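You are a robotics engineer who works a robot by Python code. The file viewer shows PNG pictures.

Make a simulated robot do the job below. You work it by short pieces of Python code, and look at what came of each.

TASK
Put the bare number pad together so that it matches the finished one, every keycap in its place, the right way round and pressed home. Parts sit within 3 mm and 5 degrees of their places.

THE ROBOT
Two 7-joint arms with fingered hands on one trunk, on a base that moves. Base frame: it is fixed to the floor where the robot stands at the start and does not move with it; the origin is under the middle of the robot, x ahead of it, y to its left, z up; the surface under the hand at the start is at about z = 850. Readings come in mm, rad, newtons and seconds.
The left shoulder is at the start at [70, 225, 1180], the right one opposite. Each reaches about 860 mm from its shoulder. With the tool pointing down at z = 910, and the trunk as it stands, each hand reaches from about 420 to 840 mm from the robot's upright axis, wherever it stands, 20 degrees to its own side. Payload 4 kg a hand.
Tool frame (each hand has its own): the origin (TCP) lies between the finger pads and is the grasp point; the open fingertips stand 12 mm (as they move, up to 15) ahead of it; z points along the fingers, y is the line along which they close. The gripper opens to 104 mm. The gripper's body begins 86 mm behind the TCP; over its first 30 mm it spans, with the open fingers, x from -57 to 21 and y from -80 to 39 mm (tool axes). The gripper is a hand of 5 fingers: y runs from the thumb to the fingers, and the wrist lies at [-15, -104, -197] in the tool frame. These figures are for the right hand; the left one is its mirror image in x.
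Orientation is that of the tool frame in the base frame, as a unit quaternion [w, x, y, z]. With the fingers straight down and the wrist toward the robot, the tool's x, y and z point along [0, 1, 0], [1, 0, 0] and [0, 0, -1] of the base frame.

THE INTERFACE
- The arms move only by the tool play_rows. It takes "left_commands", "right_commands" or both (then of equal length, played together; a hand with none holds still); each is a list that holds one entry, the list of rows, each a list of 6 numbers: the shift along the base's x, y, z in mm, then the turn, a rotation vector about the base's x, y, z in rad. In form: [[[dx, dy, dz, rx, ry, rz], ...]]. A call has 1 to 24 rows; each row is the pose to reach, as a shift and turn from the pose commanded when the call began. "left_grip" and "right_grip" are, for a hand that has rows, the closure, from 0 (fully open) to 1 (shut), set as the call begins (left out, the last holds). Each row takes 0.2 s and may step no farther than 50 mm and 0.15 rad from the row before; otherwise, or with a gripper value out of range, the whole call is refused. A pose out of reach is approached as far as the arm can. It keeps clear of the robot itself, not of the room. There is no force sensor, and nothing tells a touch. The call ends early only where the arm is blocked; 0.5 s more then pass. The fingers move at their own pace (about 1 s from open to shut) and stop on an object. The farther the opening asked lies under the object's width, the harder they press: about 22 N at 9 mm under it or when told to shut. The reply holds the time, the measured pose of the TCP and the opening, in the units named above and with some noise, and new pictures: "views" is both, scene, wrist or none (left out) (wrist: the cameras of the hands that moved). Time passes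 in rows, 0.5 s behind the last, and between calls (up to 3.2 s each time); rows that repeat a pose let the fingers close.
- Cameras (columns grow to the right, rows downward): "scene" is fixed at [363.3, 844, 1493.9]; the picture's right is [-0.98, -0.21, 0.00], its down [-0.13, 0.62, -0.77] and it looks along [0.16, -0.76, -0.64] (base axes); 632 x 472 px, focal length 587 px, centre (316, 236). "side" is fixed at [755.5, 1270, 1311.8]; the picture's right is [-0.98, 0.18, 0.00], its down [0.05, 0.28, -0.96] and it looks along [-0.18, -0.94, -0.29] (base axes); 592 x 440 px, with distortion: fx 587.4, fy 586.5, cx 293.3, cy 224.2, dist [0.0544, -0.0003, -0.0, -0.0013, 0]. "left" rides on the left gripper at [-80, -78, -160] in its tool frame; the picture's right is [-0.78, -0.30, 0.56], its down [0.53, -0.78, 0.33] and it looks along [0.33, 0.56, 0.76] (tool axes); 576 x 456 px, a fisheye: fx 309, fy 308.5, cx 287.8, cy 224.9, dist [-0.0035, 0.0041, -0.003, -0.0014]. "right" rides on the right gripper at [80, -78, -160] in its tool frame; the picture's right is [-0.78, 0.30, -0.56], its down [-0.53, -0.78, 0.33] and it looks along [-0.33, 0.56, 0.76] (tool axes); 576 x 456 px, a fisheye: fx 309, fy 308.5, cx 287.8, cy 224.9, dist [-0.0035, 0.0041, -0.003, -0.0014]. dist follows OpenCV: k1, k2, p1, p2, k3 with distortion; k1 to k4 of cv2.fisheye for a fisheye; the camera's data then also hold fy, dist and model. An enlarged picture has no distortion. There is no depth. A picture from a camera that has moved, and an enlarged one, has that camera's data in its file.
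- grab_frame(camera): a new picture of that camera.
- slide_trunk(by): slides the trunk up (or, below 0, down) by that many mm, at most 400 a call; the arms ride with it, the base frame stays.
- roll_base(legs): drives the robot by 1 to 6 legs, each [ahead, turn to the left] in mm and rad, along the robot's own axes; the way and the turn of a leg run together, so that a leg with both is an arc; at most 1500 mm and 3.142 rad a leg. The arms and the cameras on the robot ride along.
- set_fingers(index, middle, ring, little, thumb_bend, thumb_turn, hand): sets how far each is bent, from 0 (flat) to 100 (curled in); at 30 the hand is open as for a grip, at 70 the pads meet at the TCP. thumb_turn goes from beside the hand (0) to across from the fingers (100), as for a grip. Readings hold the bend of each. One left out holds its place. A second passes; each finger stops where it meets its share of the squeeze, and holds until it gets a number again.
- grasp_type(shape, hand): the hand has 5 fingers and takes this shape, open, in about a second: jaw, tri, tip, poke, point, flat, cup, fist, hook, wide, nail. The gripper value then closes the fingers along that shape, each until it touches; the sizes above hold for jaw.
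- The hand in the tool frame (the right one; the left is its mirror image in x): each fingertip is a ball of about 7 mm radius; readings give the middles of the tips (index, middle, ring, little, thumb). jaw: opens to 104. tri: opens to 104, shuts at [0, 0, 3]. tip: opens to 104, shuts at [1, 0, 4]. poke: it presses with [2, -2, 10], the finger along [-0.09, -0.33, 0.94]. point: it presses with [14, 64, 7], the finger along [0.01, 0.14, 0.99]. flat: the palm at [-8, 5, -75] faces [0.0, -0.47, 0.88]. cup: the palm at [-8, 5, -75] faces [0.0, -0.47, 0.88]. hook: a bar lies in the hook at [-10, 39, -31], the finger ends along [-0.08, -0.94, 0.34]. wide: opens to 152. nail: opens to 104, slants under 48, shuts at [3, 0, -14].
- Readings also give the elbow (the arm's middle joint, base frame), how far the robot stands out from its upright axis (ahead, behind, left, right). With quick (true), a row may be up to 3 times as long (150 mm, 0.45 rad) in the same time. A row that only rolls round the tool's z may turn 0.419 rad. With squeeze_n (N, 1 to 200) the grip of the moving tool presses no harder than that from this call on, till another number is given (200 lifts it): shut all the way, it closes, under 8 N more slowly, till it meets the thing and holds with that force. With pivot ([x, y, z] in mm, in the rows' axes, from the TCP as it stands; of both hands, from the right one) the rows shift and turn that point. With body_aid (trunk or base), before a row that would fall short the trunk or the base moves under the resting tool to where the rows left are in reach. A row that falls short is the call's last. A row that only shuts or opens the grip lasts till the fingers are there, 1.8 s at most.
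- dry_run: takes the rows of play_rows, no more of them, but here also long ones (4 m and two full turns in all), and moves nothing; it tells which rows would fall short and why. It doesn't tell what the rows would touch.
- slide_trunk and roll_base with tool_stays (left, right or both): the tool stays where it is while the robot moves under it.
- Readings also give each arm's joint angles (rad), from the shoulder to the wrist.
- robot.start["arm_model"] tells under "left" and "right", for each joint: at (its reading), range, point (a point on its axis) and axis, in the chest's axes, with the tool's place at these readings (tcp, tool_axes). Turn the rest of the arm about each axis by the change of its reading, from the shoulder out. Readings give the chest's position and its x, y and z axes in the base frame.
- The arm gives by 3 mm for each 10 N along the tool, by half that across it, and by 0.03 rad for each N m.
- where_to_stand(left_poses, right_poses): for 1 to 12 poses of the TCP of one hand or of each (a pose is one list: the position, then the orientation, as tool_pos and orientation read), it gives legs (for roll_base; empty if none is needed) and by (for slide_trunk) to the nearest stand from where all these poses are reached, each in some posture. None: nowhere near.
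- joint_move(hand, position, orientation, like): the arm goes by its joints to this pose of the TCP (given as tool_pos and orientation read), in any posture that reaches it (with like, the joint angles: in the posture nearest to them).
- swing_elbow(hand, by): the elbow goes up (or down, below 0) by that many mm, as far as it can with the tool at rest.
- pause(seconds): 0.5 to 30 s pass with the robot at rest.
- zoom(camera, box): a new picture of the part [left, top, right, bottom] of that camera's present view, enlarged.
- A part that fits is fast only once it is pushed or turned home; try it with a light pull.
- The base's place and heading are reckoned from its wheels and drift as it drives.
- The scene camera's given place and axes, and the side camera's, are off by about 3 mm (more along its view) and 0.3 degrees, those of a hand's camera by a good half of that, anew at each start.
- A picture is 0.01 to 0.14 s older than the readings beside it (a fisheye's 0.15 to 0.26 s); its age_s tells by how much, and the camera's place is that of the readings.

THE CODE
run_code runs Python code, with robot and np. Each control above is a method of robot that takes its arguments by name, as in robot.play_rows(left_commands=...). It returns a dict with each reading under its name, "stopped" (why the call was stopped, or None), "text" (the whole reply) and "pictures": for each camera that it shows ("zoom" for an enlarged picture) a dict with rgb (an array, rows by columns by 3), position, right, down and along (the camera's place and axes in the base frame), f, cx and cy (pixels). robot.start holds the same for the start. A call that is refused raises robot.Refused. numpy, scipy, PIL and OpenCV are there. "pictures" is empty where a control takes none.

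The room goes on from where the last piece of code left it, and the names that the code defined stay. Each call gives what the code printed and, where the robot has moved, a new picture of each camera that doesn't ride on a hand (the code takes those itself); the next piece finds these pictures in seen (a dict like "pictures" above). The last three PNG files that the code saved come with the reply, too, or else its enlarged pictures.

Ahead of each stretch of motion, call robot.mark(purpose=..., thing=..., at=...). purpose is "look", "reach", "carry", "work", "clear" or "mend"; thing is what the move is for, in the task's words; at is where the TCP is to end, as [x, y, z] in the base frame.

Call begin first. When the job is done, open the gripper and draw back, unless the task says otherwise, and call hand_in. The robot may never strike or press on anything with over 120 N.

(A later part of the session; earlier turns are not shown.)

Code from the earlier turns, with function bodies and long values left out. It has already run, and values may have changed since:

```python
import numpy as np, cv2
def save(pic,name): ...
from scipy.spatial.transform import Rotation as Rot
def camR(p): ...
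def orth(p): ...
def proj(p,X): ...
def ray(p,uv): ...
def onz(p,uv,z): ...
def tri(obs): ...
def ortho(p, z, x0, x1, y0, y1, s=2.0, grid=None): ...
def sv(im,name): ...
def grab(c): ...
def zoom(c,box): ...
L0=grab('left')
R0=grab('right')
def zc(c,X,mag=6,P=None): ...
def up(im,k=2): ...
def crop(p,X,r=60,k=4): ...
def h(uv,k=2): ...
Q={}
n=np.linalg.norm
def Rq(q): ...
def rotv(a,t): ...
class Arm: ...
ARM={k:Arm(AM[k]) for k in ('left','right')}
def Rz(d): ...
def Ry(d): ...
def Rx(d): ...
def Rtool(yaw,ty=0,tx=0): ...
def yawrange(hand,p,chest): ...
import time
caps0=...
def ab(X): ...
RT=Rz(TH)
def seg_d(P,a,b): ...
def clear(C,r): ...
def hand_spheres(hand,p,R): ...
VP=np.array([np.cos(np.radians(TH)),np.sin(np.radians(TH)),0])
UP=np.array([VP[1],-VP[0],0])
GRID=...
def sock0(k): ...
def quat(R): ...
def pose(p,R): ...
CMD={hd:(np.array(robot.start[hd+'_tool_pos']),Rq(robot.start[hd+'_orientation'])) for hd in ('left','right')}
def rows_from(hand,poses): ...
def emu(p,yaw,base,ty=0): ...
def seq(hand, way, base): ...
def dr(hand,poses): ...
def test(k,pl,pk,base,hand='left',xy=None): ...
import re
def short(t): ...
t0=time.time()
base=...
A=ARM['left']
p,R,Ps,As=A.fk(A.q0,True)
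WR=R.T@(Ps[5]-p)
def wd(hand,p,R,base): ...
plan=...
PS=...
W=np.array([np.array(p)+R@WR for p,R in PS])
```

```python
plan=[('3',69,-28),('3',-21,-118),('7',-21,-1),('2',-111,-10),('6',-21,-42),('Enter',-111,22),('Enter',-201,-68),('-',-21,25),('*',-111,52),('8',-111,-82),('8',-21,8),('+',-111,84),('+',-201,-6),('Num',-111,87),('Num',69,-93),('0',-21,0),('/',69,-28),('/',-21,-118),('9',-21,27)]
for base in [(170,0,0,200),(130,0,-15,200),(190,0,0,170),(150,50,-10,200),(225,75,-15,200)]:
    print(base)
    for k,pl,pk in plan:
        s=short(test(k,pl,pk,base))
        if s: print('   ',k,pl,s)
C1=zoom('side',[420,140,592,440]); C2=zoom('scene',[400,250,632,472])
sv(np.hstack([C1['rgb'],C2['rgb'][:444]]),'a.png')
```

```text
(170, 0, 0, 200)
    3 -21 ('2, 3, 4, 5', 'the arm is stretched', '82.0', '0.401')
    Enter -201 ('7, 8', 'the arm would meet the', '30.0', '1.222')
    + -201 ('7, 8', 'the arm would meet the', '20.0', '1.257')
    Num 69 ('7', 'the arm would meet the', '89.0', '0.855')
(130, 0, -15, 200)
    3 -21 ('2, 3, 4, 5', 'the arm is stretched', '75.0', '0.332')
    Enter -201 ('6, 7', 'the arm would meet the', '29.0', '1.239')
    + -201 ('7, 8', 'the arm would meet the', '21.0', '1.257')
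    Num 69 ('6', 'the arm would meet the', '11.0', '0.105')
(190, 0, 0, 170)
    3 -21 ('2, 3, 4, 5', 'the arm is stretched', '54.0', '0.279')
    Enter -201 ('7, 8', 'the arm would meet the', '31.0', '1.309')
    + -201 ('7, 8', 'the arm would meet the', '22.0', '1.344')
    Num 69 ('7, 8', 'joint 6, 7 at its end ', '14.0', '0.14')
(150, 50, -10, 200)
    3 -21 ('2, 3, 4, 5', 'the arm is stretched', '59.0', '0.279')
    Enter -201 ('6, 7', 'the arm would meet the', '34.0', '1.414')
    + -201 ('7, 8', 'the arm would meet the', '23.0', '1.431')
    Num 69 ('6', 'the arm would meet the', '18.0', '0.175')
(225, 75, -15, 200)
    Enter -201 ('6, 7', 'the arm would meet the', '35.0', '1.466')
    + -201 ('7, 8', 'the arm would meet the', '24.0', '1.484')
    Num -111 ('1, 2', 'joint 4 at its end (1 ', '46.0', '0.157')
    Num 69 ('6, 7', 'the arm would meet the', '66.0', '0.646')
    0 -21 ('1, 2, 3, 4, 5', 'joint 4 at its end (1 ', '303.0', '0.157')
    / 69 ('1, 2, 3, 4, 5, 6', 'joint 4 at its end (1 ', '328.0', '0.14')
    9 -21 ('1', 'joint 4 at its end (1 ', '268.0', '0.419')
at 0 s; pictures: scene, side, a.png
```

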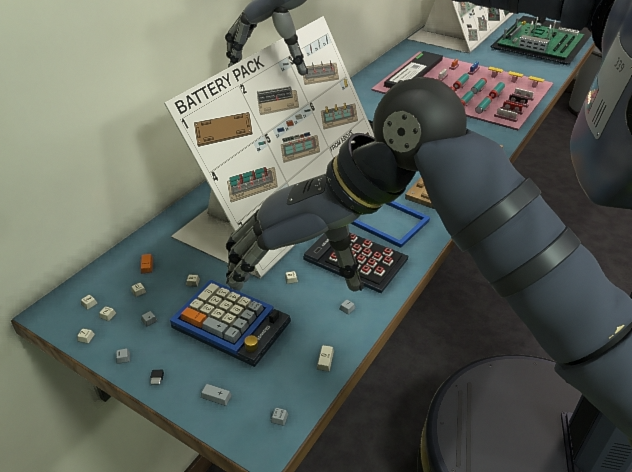

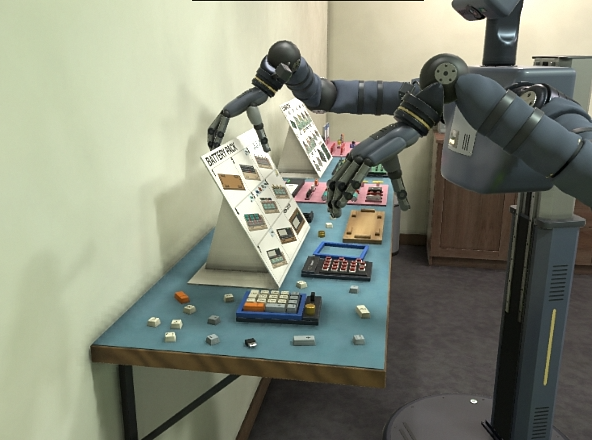

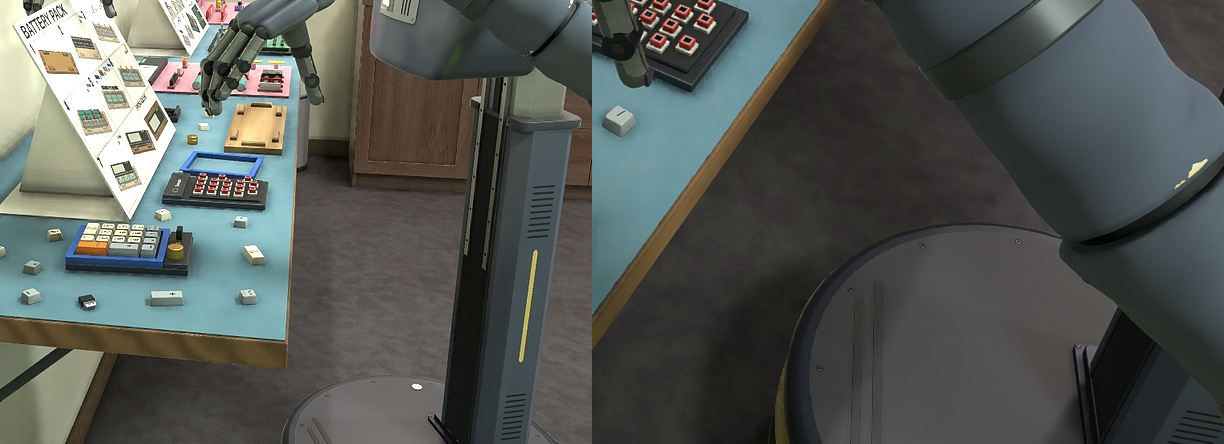

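```python
print('bin',onz(C1,[(303,170)],0), 'col',[ (lambda d,o:o+d*((y-o[1])/d[1]))(ray(C1,[(458,300)])[0],C1['position']) for y in (-70,70)])
F1=zc('scene',[410,20,858],4); F2=zc('side',[410,10,858],6); P1=zc('left',[470,150,870],6,L0); P2=zc('right',[450,80,865],4,R0)
robot.mark(purpose='reach',thing='number pad parts',at=[633,-46,1295])
r=robot.slide_trunk(by=200); print(r['text'])
L1=grab('left'); R1=grab('right'); sv(L1['rgb'],'a.png'); sv(R1['rgb'],'b.png')
```

```text
bin [[ -583.40542451 -2215.39104839     0.        ]] col [array([-77.73069822, -70.        , 529.22684002]), array([  9.32325532,  70.        , 610.98821494])]
t: 3.0
left_tool_pos: [474.1, 405.1, 1268.7]
left_orientation: [0.0, 0.707, 0.707, 0.0]
left_grip_width: 103.5
left_shape: jaw
left_bend: [30.0, 30.0, 30.0, 30.0, 30.0, 97.0]
left_fingertips: [[-6.5, 57.8, 2.7], [11.3, 58.6, 4.1], [27.2, 60.3, -0.7], [43.4, 56.5, -19.0], [0.6, -59.1, 1.6]]
left_joint angles: [0.492, 1.274, -0.014, 2.049, 1.23, -1.557, 0.461]
left_elbow: [131.4, 541.2, 1304.0]
right_tool_pos: [634.4, -45.0, 1294.2]
right_orientation: [0.001, 0.707, 0.707, 0.0]
right_grip_width: 103.3
right_shape: jaw
right_bend: [30.0, 30.0, 30.0, 30.0, 30.0, 97.0]
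right_fingertips: [[7.2, 57.9, 3.1], [-11.7, 58.5, 3.4], [-28.3, 59.0, -1.0], [-42.7, 57.9, -18.7], [-0.2, -59.5, 1.5]]
right_joint angles: [1.576, 0.34, -1.229, 1.48, -2.176, 1.599, -2.117]
right_elbow: [387.2, -317.2, 1388.7]
trunk travel left (down, up): [-875.0, 65.0]
robot x, y, heading: [-1.3, -4.1, 0.0]
stands out: [710.0, 270.0, 616.0, 392.0]
chest position: [0.7, 0.1, 1379.3]
chest axes: [[1.0, 0.0, -0.0005], [0.0, 1.0, -0.0003], [0.0005, 0.0003, 1.0]]
at 3 s; pictures: scene, side, a.png, b.png
```

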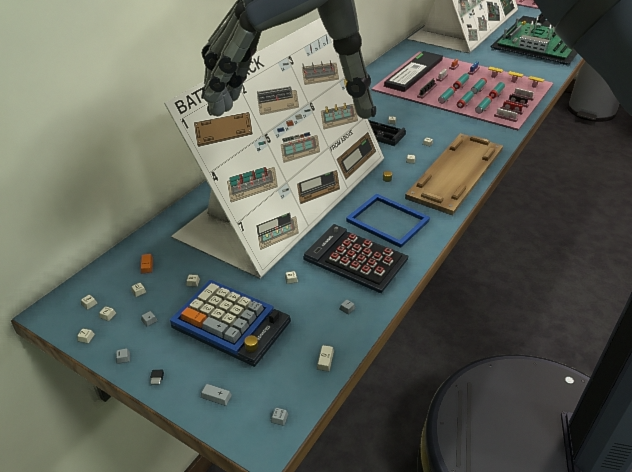

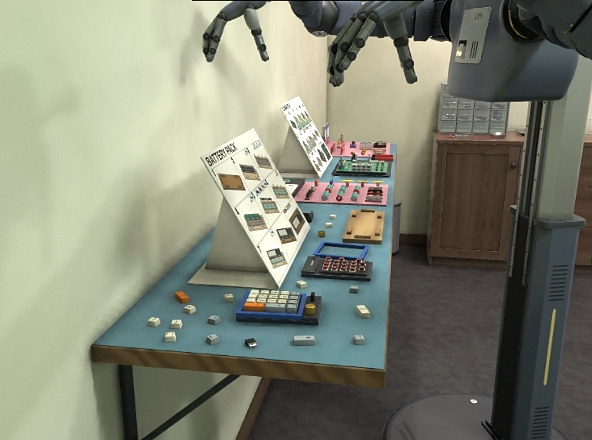

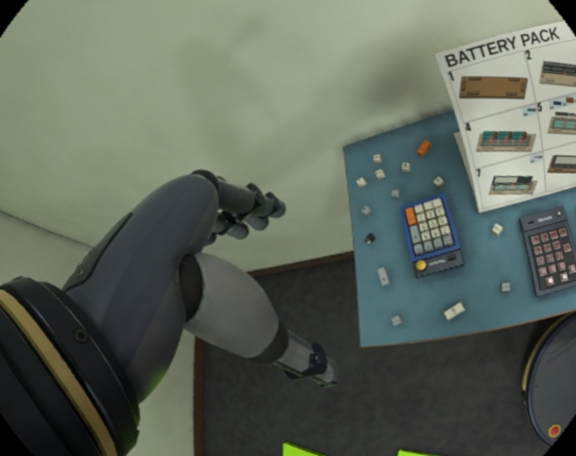

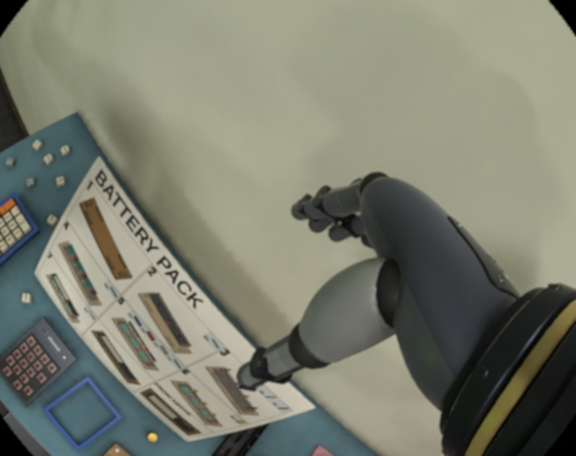

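```python
S=grab('scene'); D=grab('side')
cs=onz(S,[(411,159),(427,142),(398,149),(391,119),(387,176)],858); print(cs.round(1), (cs@RT).round())
G1=zoom('scene',[355,110,461,189]); sv(up(G1['rgb']),'a.png')
tiles=[]
for c in cs:
    ps=zc('scene',c,6); pd=zc('side',c,6)
    tiles.append(np.vstack([ortho(p,860.5,c[0]-24,c[0]+24,c[1]-24,c[1]+24,5) for p in (ps,pd)]))
sv(np.hstack(tiles),'b.png')
A3=zc('scene',[445,135,865],5.2); A2=zc('side',[450,110,865],6); F1=zc('scene',[410,15,858],6); F2=zc('side',[410,10,858],6); G2=zc('side',[400,-220,858],6)
P3=zc('right',[445,135,865],6,R1); P4=zc('left',[445,135,865],6,L1); F3=zc('right',[410,15,858],6,R1)
sv(np.vstack([np.hstack([A3['rgb'],F1['rgb']]),np.hstack([cv2.resize(P3['rgb'],(632,632)),cv2.resize(P4['rgb'],(632,632))])]),'c.png')
```

```text
[[ 383.7 -191.8  858. ]
 [ 356.2 -266.4  858. ]
 [ 413.4 -225.3  858. ]
 [ 441.8 -351.8  858. ]
 [ 424.3 -120.   858. ]] [[ 427.  -39.  858.]
 [ 429. -119.  858.]
 [ 467.  -60.  858.]
 [ 539. -167.  858.]
 [ 439.   42.  858.]]
at 3 s; pictures: a.png, b.png, c.png
```

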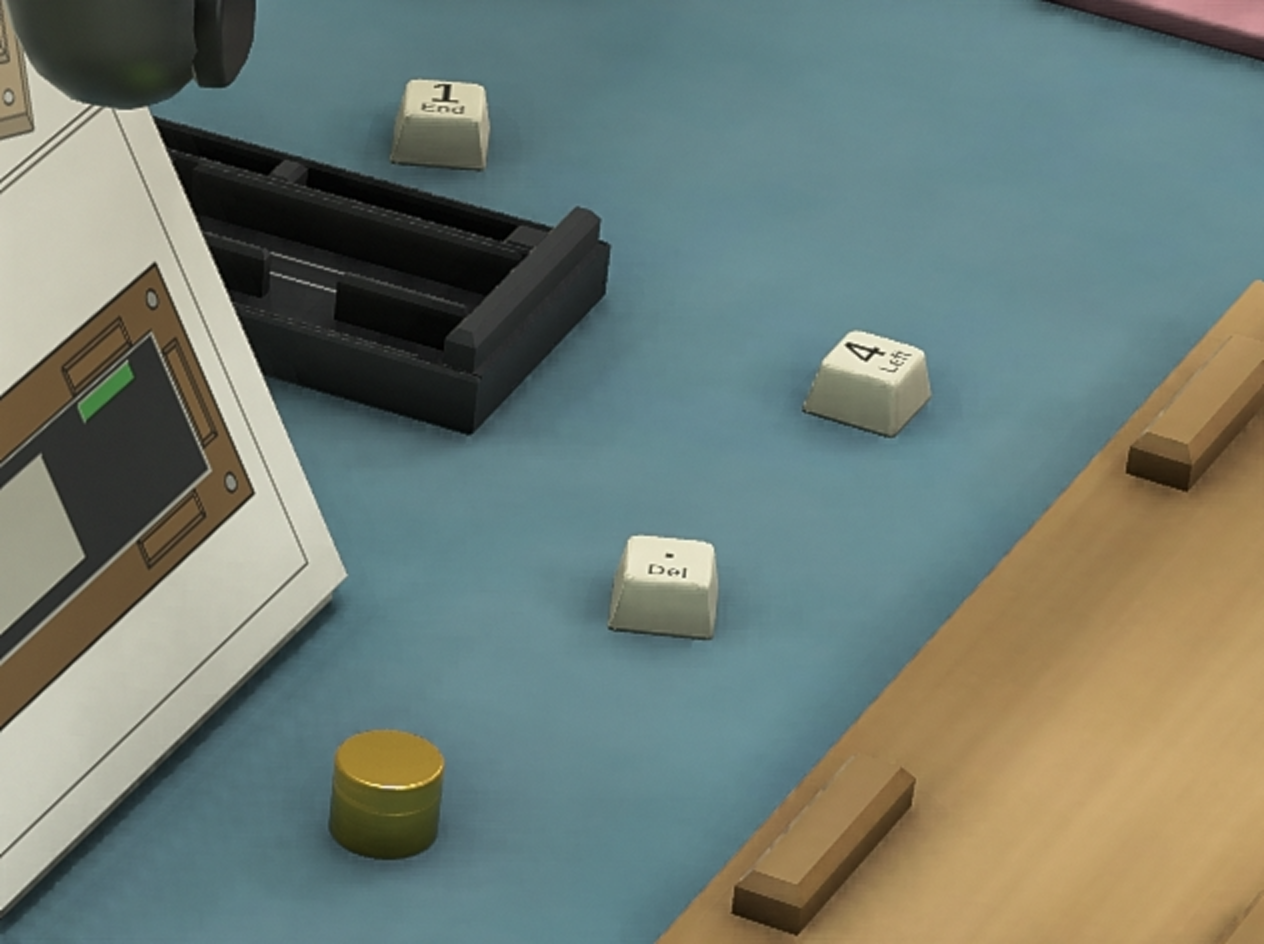

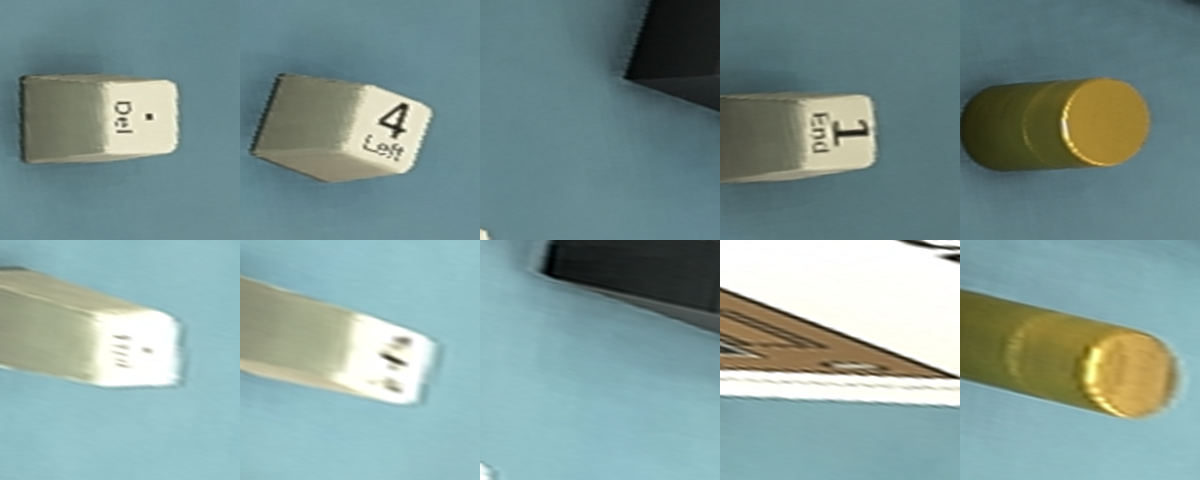

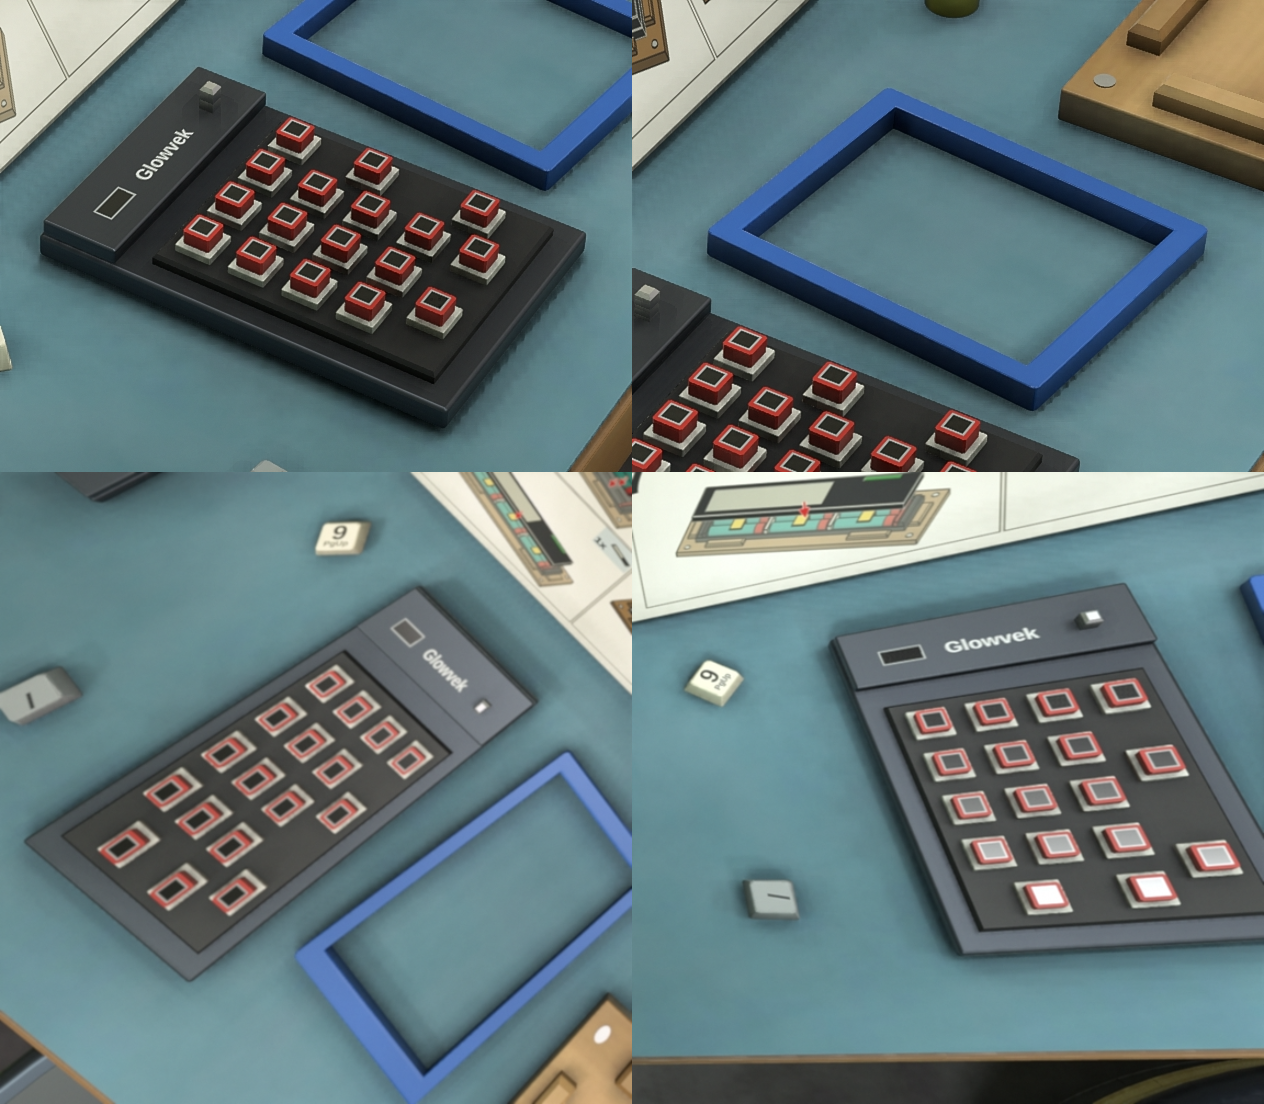

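```python
a=zoom('scene',[330,50,490,170]); b=zoom('right',[150,330,400,456]); c=zoom('side',[260,175,400,245]); d=zoom('scene',[140,170,300,290])
sv(np.vstack([np.hstack([a['rgb'],d['rgb']]),np.hstack([cv2.resize(b['rgb'],(632,632)),cv2.resize(c['rgb'],(632,632))])]),'a.png')
sv(ortho(S,850,150,900,-700,500,1.0,50),'b.png')
```

```text
at 3 s; pictures: a.png, b.png
```

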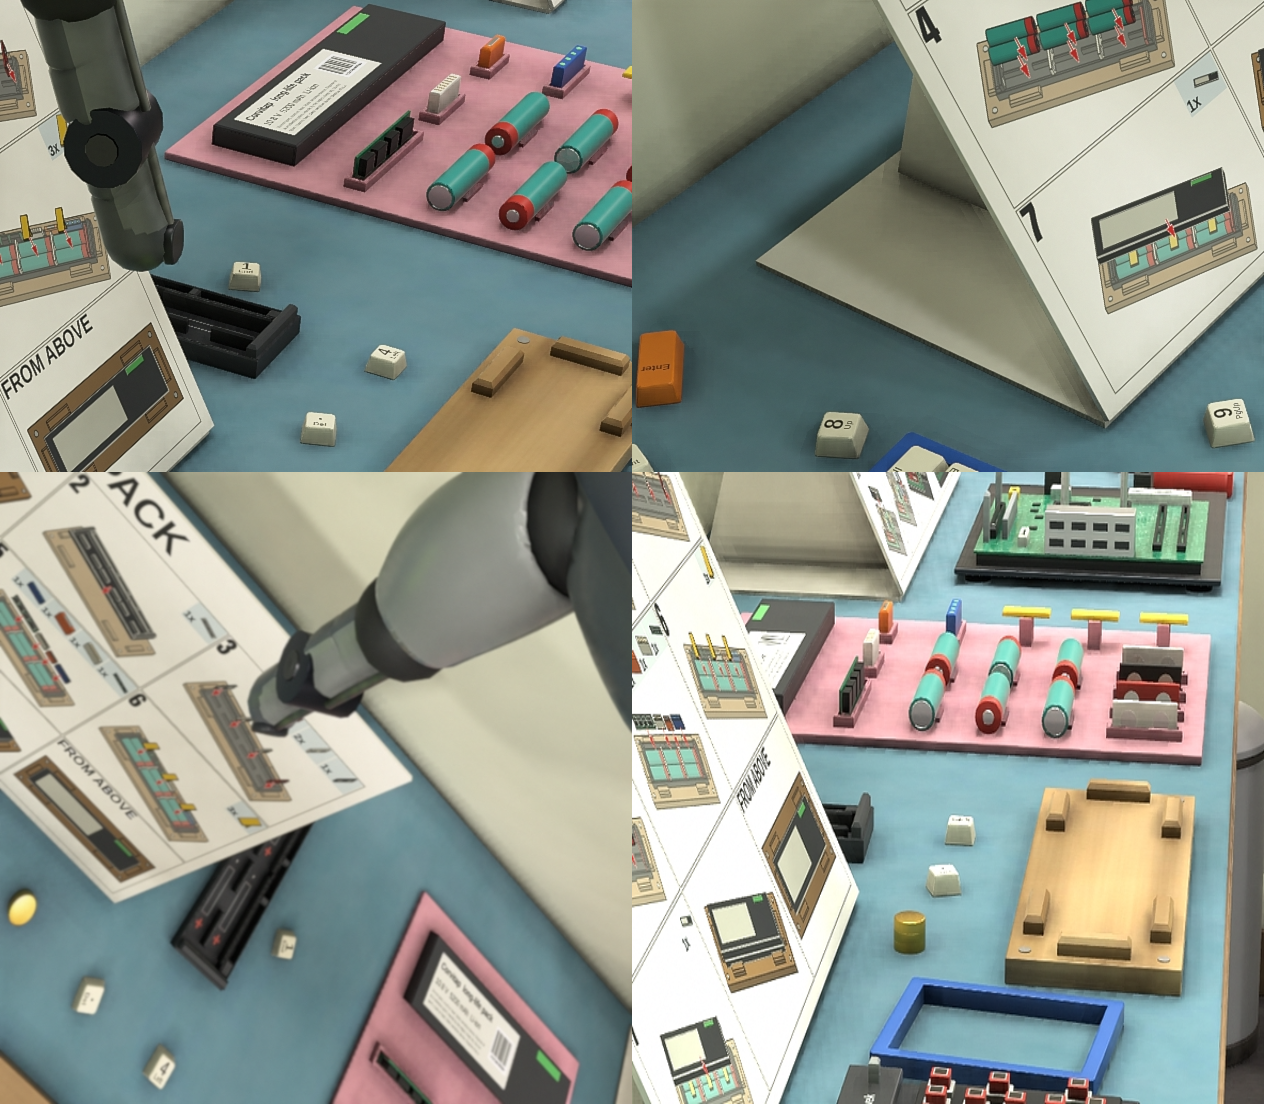

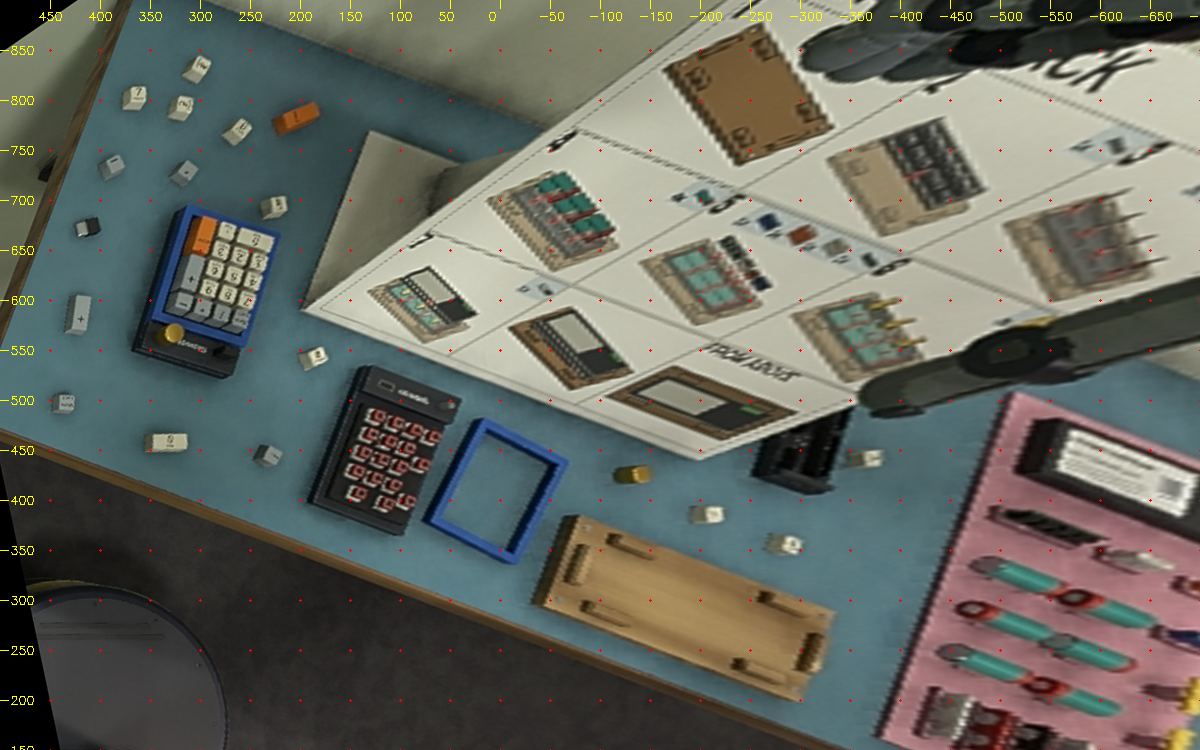

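```python
for p in (L0,L1,R0,R1): print(p['position'],p['right'],p['down'],p['along'])
from scipy.optimize import least_squares
from scipy.ndimage import map_coordinates, gaussian_filter
def frustum(wb,lb,wt,lt,z0,z1,cx=0,cy=0,which='tbs',dy=0):
    # object frame: x = right, y = up of the legend, z up. returns edges (P0,P1,n1,n2,kind)
    sg=[(1,1),(-1,1),(-1,-1),(1,-1)]
    B=[np.array([cx+a*wb/2,cy+b*lb/2,z0]) for a,b in sg]; T=[np.array([cx+a*wt/2,cy+dy+b*lt/2,z1]) for a,b in sg]
    N=[]
    for i in range(4):
        v=np.cross(B[(i+1)%4]-B[i],T[i]-B[i]); N.append(v/n(v))
    up_=np.array([0,0,1.]); E=[]
    for i in range(4):
        j=(i+1)%4
        if 't' in which: E.append((T[i],T[j],up_,N[i],'t'))
        if 'b' in which: E.append((B[i],B[j],N[i],-up_,'b'))
        if 's' in which: E.append((B[j],T[j],N[i],N[j],'s'))
    return E
def square(w,l,z,cx=0,cy=0,kind='f'):
    sg=[(1,1),(-1,1),(-1,-1),(1,-1)]; T=[np.array([cx+a*w/2,cy+b*l/2,z]) for a,b in sg]; u_=np.array([0,0,1.])
    return [(T[i],T[(i+1)%4],u_,u_,kind) for i in range(4)]
def Robj(yaw,rx=0,ry=0): return Rz(yaw-90)@Rx(rx)@Ry(ry)   # yaw = heading of the object's +y
def samples(E,step=1.0,end=1.2,counts=None):
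    P=[];Tn=[];N1=[];N2=[];K=[];cn=[]
    for i,(a,b,n1,n2,k) in enumerate(E):
        L=n(b-a); m=counts[i] if counts is not None else max(2,int((L-2*end)/step)); cn.append(m)
        t=np.linspace(end/L,1-end/L,m)[:,None]
        P.append(a+(b-a)*t); Tn.append(np.tile((b-a)/L,(m,1))); N1.append(np.tile(n1,(m,1))); N2.append(np.tile(n2,(m,1))); K+=[k]*m
    return np.vstack(P),np.vstack(Tn),np.vstack(N1),np.vstack(N2),np.array(K),cn
def imgf(p):
    if '_f' not in p: p['_f']=gaussian_filter(p['rgb'].astype(np.float32),(0.7,0.7,0))
    return p['_f']
def search(p,W,Tn,wmm,chan=None,pol=None):
    uv=proj(p,W); t=proj(p,W+0.1*Tn)-uv; t/=n(t,axis=1)[:,None]; nn=np.stack([-t[:,1],t[:,0]],1)
    dist=n(W-p['position'],axis=1); ppm=p['f']/np.maximum((W-p['position'])@np.array(p['along']),1)
    w=max(2.0,float(np.median(ppm))*wmm); s=np.arange(-w-1,w+1.01,0.5)
    im=imgf(p); prof=0
    for o in (-1.5,0,1.5):
        X=uv[:,None,:]+nn[:,None,:]*s[None,:,None]+t[:,None,:]*o
        prof=prof+np.stack([map_coordinates(im[...,c],[X[...,1],X[...,0]],order=1,mode='nearest') for c in range(3)],-1)/3
    g=prof[:,2:]-prof[:,:-2]; s=s[1:-1]
    if chan is not None:
        g=g@np.array(chan,float)
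        g=np.abs(g) if pol is None else np.maximum(g*pol,0)
    else: g=n(g,axis=2)
    gw=g*np.exp(-0.5*(s/(1.0*w))**2)
    i=np.clip(gw.argmax(1),1,len(s)-2); r_=np.arange(len(i)); a,b,c=g[r_,i-1],g[r_,i],g[r_,i+1]
    den=a-2*b+c; off=np.where(den<-1e-6,0.5*(a-c)/np.where(den<-1e-6,den,-1),0); ok=(b>=a)&(b>=c)
    d=s[i]+np.clip(off,-1,1)*0.5; H,Wd=im.shape[:2]
    ok&=(uv[:,0]>w+2)&(uv[:,0]<Wd-w-3)&(uv[:,1]>w+2)&(uv[:,1]<H-w-3)
    return uv+nn*d[:,None],nn,b*ok,ppm
def fit(pics,model,x0,free,ws=(2,1,0.6,0.4),step=1.0,end=1.2,gmin=4,prior=None,mask=None,sil_only_sides=True,camf=None,chan=None,kinds=None):
    # model(x)->(edges,R,t); x is a dict; camf(x,i,p)->corrected picture
    x=dict(x0); E,R,t=model(x); cn=samples(E,step,end)[5]
    def world(x):
        E,R,t=model(x); P,Tn,N1,N2,K,_=samples(E,step,end,cn); return P@R.T+t,Tn@R.T,N1@R.T,N2@R.T,K
    for w in ws:
        W,Tn,N1,N2,K=world(x); obs=[]
        for i,p in enumerate(pics):
            imgf(p); pc=camf(x,i,p) if camf else p
            v=pc['position']-W; v/=n(v,axis=1)[:,None]; f1=(v*N1).sum(1); f2=(v*N2).sum(1)
            vis=(f1>0.08)|(f2>0.08)
            if sil_only_sides: vis&=~((K=='s')&(f1>0)&(f2>0))
            if kinds: vis&=np.isin(K,kinds)
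            if mask: vis&=mask(pc,W,K,x)
            idx=np.where(vis)[0]
            if len(idx)==0: obs.append((idx,None,None,None)); continue
            uv,nn,g,ppm=search(pc,W[idx],Tn[idx],w,chan)
            k=g>gmin; obs.append((idx[k],uv[k],nn[k],np.minimum(g[k]/15,1)**0.5/np.maximum(ppm[k],1)))
        def res(v):
            xx=dict(x); xx.update(zip(free,v)); Wv=world(xx)[0]; r=[]
            for i,(p,(idx,uv,nn,wt)) in enumerate(zip(pics,obs)):
                if len(idx): r.append(((proj(camf(xx,i,p) if camf else p,Wv[idx])-uv)*nn).sum(1)*wt)
            if prior: r.append(np.array([(xx[k]-m)/s_*0.15 for k,(m,s_) in prior.items()]))
            return np.concatenate(r)
        sol=least_squares(res,[x[k] for k in free],loss='cauchy',f_scale=max(0.12,w/4),x_scale=1.0,diff_step=None,max_nfev=15)
        x.update(zip(free,sol.x))
    x['_rms']=float(np.median(np.abs(sol.fun))*1.48); x['_n']=[len(o[0]) for o in obs]; x['_obs']=obs
    return x
def show(x,keys=None): return {k:(round(float(v),2) if not isinstance(v,list) else v) for k,v in x.items() if k!='_obs' and (keys is None or k in keys)}
def overlay(p,E,R,t,X=None,r=None,k=2,obs=None,col=(255,0,255)):
    im=p['rgb']
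    if X is None: M=np.array([[k,0,(k-1)/2],[0,k,(k-1)/2]],float); size=(im.shape[1]*k,im.shape[0]*k)
    else:
        u,v=proj(p,X)[0]; ppm=p['f']/((np.array(X)-p['position'])@np.array(p['along'])); k=size_px/(2*r*ppm)
        M=np.array([[k,0,size_px/2-u*k],[0,k,size_px/2-v*k]],float); size=(size_px,size_px)
    o=cv2.warpAffine(im,M,size,flags=cv2.INTER_CUBIC)
    for a,b,n1,n2,kk in E:
        a=R@a+t; b=R@b+t; v=p['position']-(a+b)/2
        if v@(R@n1)>0 or v@(R@n2)>0:
            q=proj(p,[a,b])@M[:,:2].T+M[:,2]; cv2.line(o,tuple(int(z) for z in q[0]*16),tuple(int(z) for z in q[1]*16),col,1,cv2.LINE_AA,4)
    if obs is not None and obs[1] is not None:
        for q in obs[1]@M[:,:2].T+M[:,2]: cv2.circle(o,(int(q[0]*16),int(q[1]*16)),16,(0,255,0),-1,cv2.LINE_AA,4)
    return o
size_px=440
def gxy(k,pitch=19.05): c,r_=GRID[k]; return (c-1.5)*pitch,(r_-2)*pitch
def padsock(x):
    E=[]
    for k in GRID:
        u,v=gxy(k,x['pitch']); E+=square(x['wo'],x['wo'],0,u,v)
    return E,Robj(x['yaw'],x.get('rx',0),x.get('ry',0)),np.array([x['x'],x['y'],x['z']])
c0=Q['sw2']+0.5*19.05*UP+19.05*VP
im=ortho(P4,873.3,c0[0]-70,c0[0]+110,c0[1]-80,c0[1]+70,5,10); im2=ortho(A3,873.3,c0[0]-70,c0[0]+110,c0[1]-80,c0[1]+70,5,10)
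sv(np.hstack([im,im2]),'a.png'); print(c0)
```

```text
[ 395.2  325.8 1229.6] [-0.2965 -0.7757 -0.5572] [-0.7765  0.5354 -0.3322] [ 0.556   0.3341 -0.7611]
[ 396.   325.9 1429. ] [-0.2981 -0.7754 -0.5567] [-0.7762  0.5364 -0.3314] [ 0.5555  0.3334 -0.7617]
[ 556.6   33.8 1255.3] [ 0.296  -0.7752  0.558 ] [-0.7756 -0.5361 -0.3333] [ 0.5576 -0.3341 -0.7599]
[ 556.1   34.  1454.3] [ 0.2961 -0.7753  0.5579] [-0.7763 -0.5356 -0.3323] [ 0.5564 -0.3348 -0.7605]
[433.1737446  133.18239565 873.59608786]
at 3 s; pictures: a.png
```

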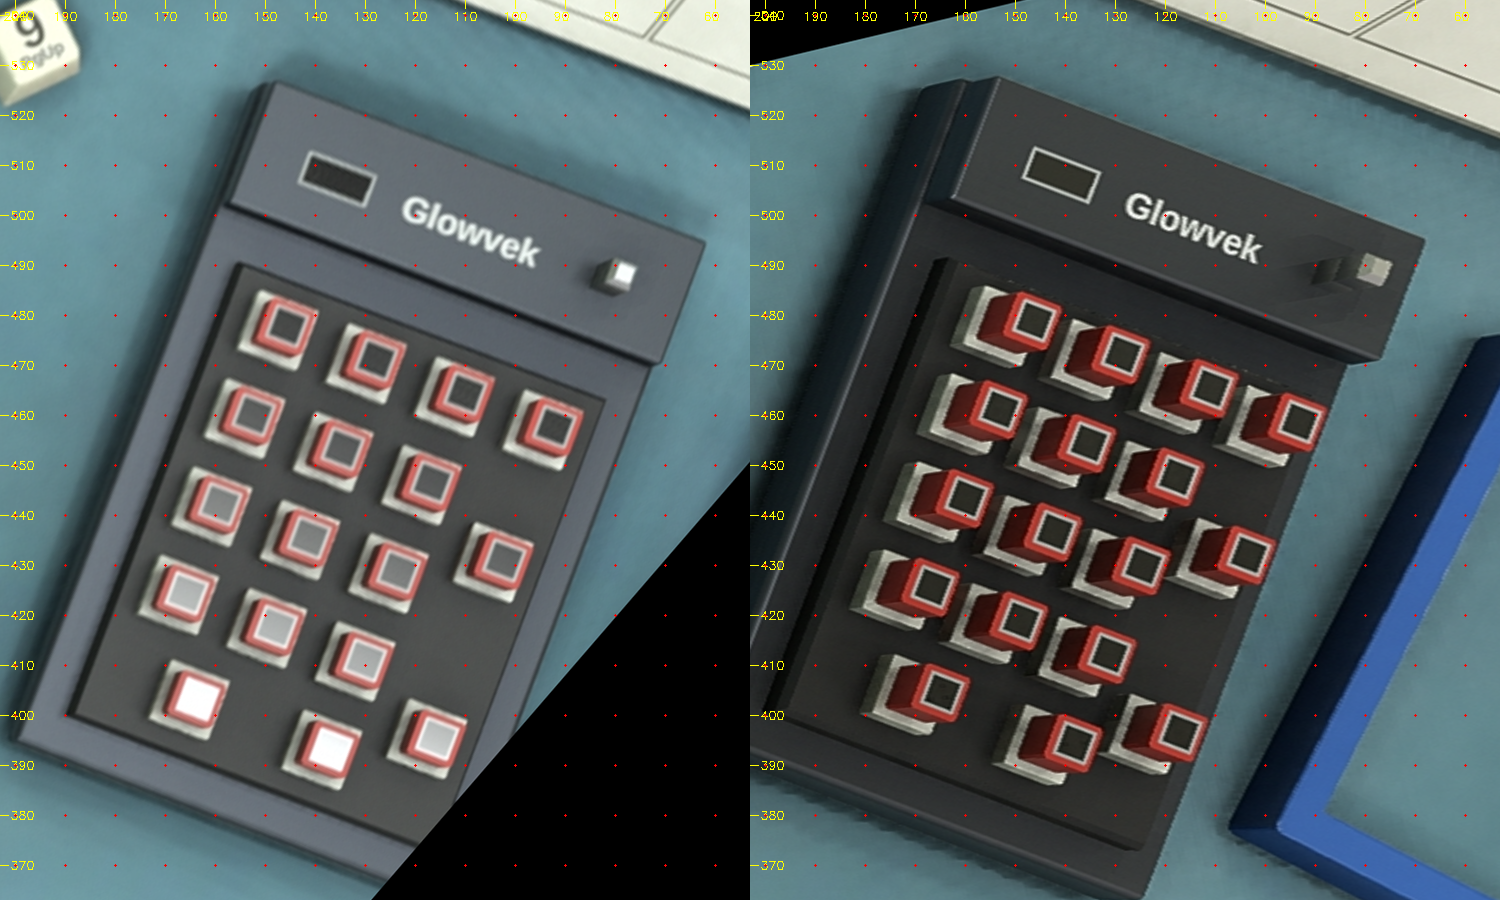

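```python
_search=search
POL=[None]
def search(p,W,Tn,wmm,chan=None,pol=None): return _search(p,W,Tn,wmm,chan,POL[0])
RED=(1,-.5,-.5)
def fitpad(pics,x0,free=('x','y','yaw'),ws=(2,1,0.6,0.4),**kw):
    POL[0]=1
    try: return fit(pics,padsock,x0,list(free),ws=ws,chan=RED,step=1.2,end=1.0,**kw)
    finally: POL[0]=None
x0=dict(x=c0[0],y=c0[1],z=873.3,yaw=-21,pitch=19.05,wo=7.4)
for nm,p in (('scene',A3),('side',A2),('right',P3),('left',P4)):
    x=fitpad([p],x0,('x','y','yaw','wo','pitch')); print(nm,show(x))
def corr(p,d):
    # shift and small turn of a camera about the given world point
    q=dict(p); Rr=Rot.from_rotvec(d[3:6]).as_matrix(); q['position']=np.array(p['position'])+d[:3]
    for k in ('right','down','along'): q[k]=Rr@np.array(p[k])
    return q
def camshift(x,i,p): return corr(p,np.array([x.get(f'c{i}{a}',0.) for a in 'xyz']+[x.get(f'c{i}r{a}',0.)/1000 for a in 'xyz']))
pics=[A3,A2,P3,P4]; x1=dict(x0); pr={}; fr=['x','y','z','yaw','wo','pitch']
for i in range(4):
    for a in 'xyz': x1[f'c{i}{a}']=0.; pr[f'c{i}{a}']=(0,1.5 if i<2 else 0.8); fr.append(f'c{i}{a}')
x1=fitpad(pics,x1,fr,camf=camshift,prior=pr); print(show(x1))
PADW=x1; cp=[camshift(x1,i,p) for i,p in enumerate(pics)]
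Rp=Robj(x1['yaw']); tp=np.array([x1['x'],x1['y'],x1['z']])
def orthoO(p,R,t,z,u0,u1,v0,v1,s=6,grid=10):
    H=int((v1-v0)*s); W=int((u1-u0)*s); UU,VV=np.meshgrid(u0+(np.arange(W)+.5)/s,v1-(np.arange(H)+.5)/s)
    X=np.stack([UU.ravel(),VV.ravel(),np.full(UU.size,z)],1)@R.T+t
    uv=proj(p,X).reshape(H,W,2).astype(np.float32); im=cv2.remap(np.ascontiguousarray(p['rgb']),uv[...,0],uv[...,1],cv2.INTER_CUBIC)
    if grid:
        for u in np.arange(np.ceil(u0/grid)*grid,u1,grid):
            cv2.putText(im,'%d'%u,(int((u-u0)*s)-8,12),0,0.35,(255,255,0),1)
            for v in np.arange(np.ceil(v0/grid)*grid,v1,grid): cv2.circle(im,(int(((u-u0)*s-.5)*16),int(((v1-v)*s-.5)*16)),20,(255,0,255),-1,cv2.LINE_AA,4)
        for v in np.arange(np.ceil(v0/grid)*grid,v1,grid): cv2.putText(im,'%d'%v,(2,int((v1-v)*s)+4),0,0.35,(255,255,0),1)
    return im
def padfull(x):
    E=frustum(x['pw'],x['pl'],x['pw'],x['pl'],x['zb'],x['zp'],x['pu'],x['pv'],'t')
    E+=frustum(x['bw'],x['bl'],x['bw'],x['bl'],x['zb']-9,x['zb'],0,x['bv'],'t')[::2]+frustum(x['bw'],x['bl'],x['bw'],x['bl'],x['zb']-9,x['zb'],0,x['bv'],'t')[1::2]
    E+=frustum(x['hw'],x['hl'],x['hw'],x['hl'],x['zb'],x['zh'],0,x['hv'],'t')
    E+=square(x['sw'],x['sl'],x['zh'],x['su'],x['sv'])
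    return E,Rp,tp
xf=dict(pw=79.5,pl=98.5,zb=-12.3,zp=-10,pu=0,pv=0,bw=94,bl=142,bv=13.5,hw=92,hl=26,zh=-6.5,hv=71,sw=13.4,sl=6,su=-27,sv=71)
sv(np.hstack([orthoO(cp[0],Rp,tp,-6.5,-55,55,-65,95),orthoO(cp[3],Rp,tp,-6.5,-55,55,-65,95)]),'a.png')
```

```text
scene {'x': 433.42, 'y': 133.47, 'z': 873.3, 'yaw': -20.93, 'pitch': 18.99, 'wo': 6.99, '_rms': 0.05, '_n': [240]}
side {'x': 433.16, 'y': 133.75, 'z': 873.3, 'yaw': -20.54, 'pitch': 18.92, 'wo': 6.96, '_rms': 0.04, '_n': [218]}
Traceback (most recent call last):
  File "code24", line 12, in <module>
    x=fitpad([p],x0,('x','y','yaw','wo','pitch')); print(nm,show(x))
  File "code24", line 8, in fitpad
    try: return fit(pics,padsock,x0,list(free),ws=ws,chan=RED,step=1.2,end=1.0,**kw)
                ~~~^^^^^^^^^^^^^^^^^^^^^^^^^^^^^^^^^^^^^^^^^^^^^^^^^^^^^^^^^^^^^^^^^
  File "code23", line 76, in fit
    sol=least_squares(res,[x[k] for k in free],loss='cauchy',f_scale=max(0.12,w/4),x_scale=1.0,diff_step=None,max_nfev=15)
  File "code23", line 75, in res
    return np.concatenate(r)
           ~~~~~~~~~~~~~~^^^
ValueError: need at least one array to concatenate
at 3 s; pictures: none, as the robot has not moved
```

```python
x0=dict(x=433.3,y=133.5,z=873.3,yaw=-20.8,pitch=19.0,wo=7.0)
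print({k:v for k,v in P3.items() if k not in('rgb','_f')},P3['rgb'].shape)
sv(np.hstack([overlay(p,*padsock(x0),k=1) for p in (P3,P4)]),'b.png')
for nm,p in (('right',P3),('left',P4)):
    try:
        x=fitpad([p],x0,('x','y','yaw','wo','pitch'),gmin=1.5); print(nm,show(x))
    except Exception as e: print(nm,e)
```

```text
{'position': array([ 556.1,   34. , 1454.3]), 'right': array([ 0.2961, -0.7753,  0.5579]), 'down': array([-0.7763, -0.5356, -0.3323]), 'along': array([ 0.5564, -0.3348, -0.7605]), 'f': 630.7, 'cx': 1046.4, 'cy': -146.7, 'age_s': 0.239} (576, 576, 3)
right {'x': 433.72, 'y': 131.35, 'z': 873.3, 'yaw': -20.77, 'pitch': 19.12, 'wo': 6.91, '_rms': 0.11, '_n': [97]}
left {'x': 432.21, 'y': 132.47, 'z': 873.3, 'yaw': -20.62, 'pitch': 19.04, 'wo': 6.97, '_rms': 0.07, '_n': [229]}
at 3 s; pictures: b.png
```

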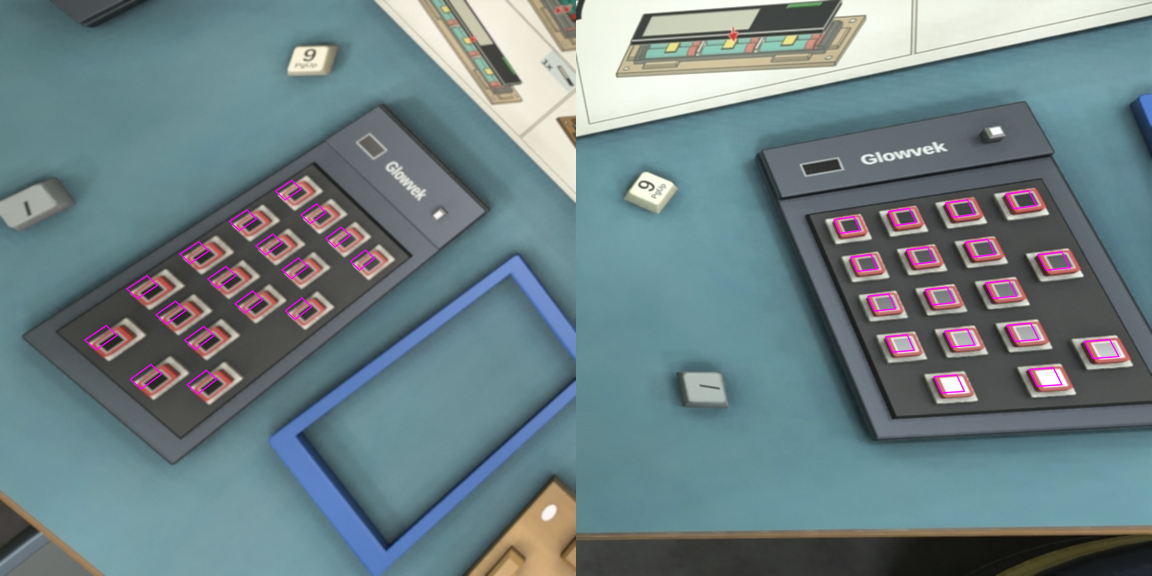

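```python
def search(p,W,Tn,wmm,chan=None,pol=None):
    pol=POL[0]
    uv=proj(p,W); t=proj(p,W+0.1*Tn)-uv; tl_=n(t,axis=1); t/=tl_[:,None]; nn=np.stack([-t[:,1],t[:,0]],1)
    m=np.cross(W-p['position'],Tn); m/=n(m,axis=1)[:,None]
    ppm=np.abs(((proj(p,W+0.1*m)-uv)*nn).sum(1))*10
    w=np.maximum(1.5,ppm*wmm); wm=float(w.max()); s=np.arange(-np.ceil(wm)-1.5,np.ceil(wm)+1.51,0.5)
    im=imgf(p); prof=0; ao=np.clip(tl_*10*0.3,0.7,3)
    for o in (-1,0,1):
        X=uv[:,None,:]+nn[:,None,:]*s[None,:,None]+(t*ao[:,None])[:,None,:]*o
        prof=prof+np.stack([map_coordinates(im[...,c],[X[...,1],X[...,0]],order=1,mode='nearest') for c in range(3)],-1)/3
    g=(prof[:,4:]-prof[:,:-4])/2; s=s[2:-2]
    if chan is not None:
        g=g@np.array(chan,float); g=np.abs(g) if pol is None else np.maximum(g*pol,0)
    else: g=n(g,axis=2)
    pk=np.zeros_like(g,bool); pk[:,1:-1]=(g[:,1:-1]>=g[:,:-2])&(g[:,1:-1]>=g[:,2:])
    gw=g*pk*np.exp(-0.5*(s[None]/w[:,None])**2)*(np.abs(s)[None]<=w[:,None]+0.3)
    i=np.clip(gw.argmax(1),1,len(s)-2); r_=np.arange(len(i)); a,b,c=g[r_,i-1],g[r_,i],g[r_,i+1]
    den=a-2*b+c; off=np.where(den<-1e-6,0.5*(a-c)/np.where(den<-1e-6,den,-1),0); ok=gw[r_,i]>0
    d=s[i]+np.clip(off,-1,1)*0.5; H,Wd=im.shape[:2]
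    ok&=(uv[:,0]>w+2)&(uv[:,0]<Wd-w-3)&(uv[:,1]>w+2)&(uv[:,1]<H-w-3)
    return uv+nn*d[:,None],nn,b*ok,ppm
def corr(p,d):
    q=dict(p); Rr=Rot.from_rotvec(d[3:6]).as_matrix(); q['position']=np.array(p['position'])+d[:3]
    for k in ('right','down','along'): q[k]=Rr@np.array(p[k])
    return q
def camshift(x,i,p): return corr(p,np.array([x.get(f'c{i}{a}',0.) for a in 'xyz']+[x.get(f'c{i}r{a}',0.)/1000 for a in 'xyz']))
pics=[A3,A2,P3,P4]; x1=dict(x0); pr={}; fr=['x','y','z','yaw','wo','pitch']
for i in range(4):
    for a in 'xyz':
        x1[f'c{i}{a}']=0.; pr[f'c{i}{a}']=(0,1.5 if i<2 else 0.8); fr.append(f'c{i}{a}')
x1['c2y']=2; x1['c3x']=1; x1['c3y']=1
x1=fitpad(pics,x1,fr,camf=camshift,prior=pr,gmin=1.5); print(show(x1))
PADW=x1; cp=[camshift(x1,i,p) for i,p in enumerate(pics)]
Rp=Robj(x1['yaw']); tp=np.array([x1['x'],x1['y'],x1['z']])
def orthoO(p,R,t,z,u0,u1,v0,v1,s=6,grid=10):
    H=int((v1-v0)*s); W=int((u1-u0)*s); UU,VV=np.meshgrid(u0+(np.arange(W)+.5)/s,v1-(np.arange(H)+.5)/s)
    X=np.stack([UU.ravel(),VV.ravel(),np.full(UU.size,z)],1)@R.T+t
    uv=proj(p,X).reshape(H,W,2).astype(np.float32); im=cv2.remap(np.ascontiguousarray(p['rgb']),uv[...,0],uv[...,1],cv2.INTER_CUBIC)
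    if grid:
        for u in np.arange(np.ceil(u0/grid)*grid,u1,grid):
            cv2.putText(im,'%d'%u,(int((u-u0)*s)-8,12),0,0.35,(255,255,0),1)
            for v in np.arange(np.ceil(v0/grid)*grid,v1,grid): cv2.circle(im,(int(((u-u0)*s-.5)*16),int(((v1-v)*s-.5)*16)),20,(255,0,255),-1,cv2.LINE_AA,4)
        for v in np.arange(np.ceil(v0/grid)*grid,v1,grid): cv2.putText(im,'%d'%v,(2,int((v1-v)*s)+4),0,0.35,(255,255,0),1)
    return im
sv(np.hstack([orthoO(cp[0],Rp,tp,-6.5,-55,55,-65,95),orthoO(cp[3],Rp,tp,-6.5,-55,55,-65,95)]),'a.png')
```

```text
{'x': 432.64, 'y': 128.19, 'z': 873.74, 'yaw': -20.73, 'pitch': 19.02, 'wo': 6.92, 'c0x': -0.89, 'c0y': -4.07, 'c0z': 1.48, 'c1x': 1.16, 'c1y': 0.27, 'c1z': 2.69, 'c2x': -0.49, 'c2y': 0.11, 'c2z': -1.84, 'c3x': 0.45, 'c3y': -4.47, 'c3z': -0.1, '_rms': 0.09, '_n': [272, 247, 272, 272]}
at 3 s; pictures: a.png
```

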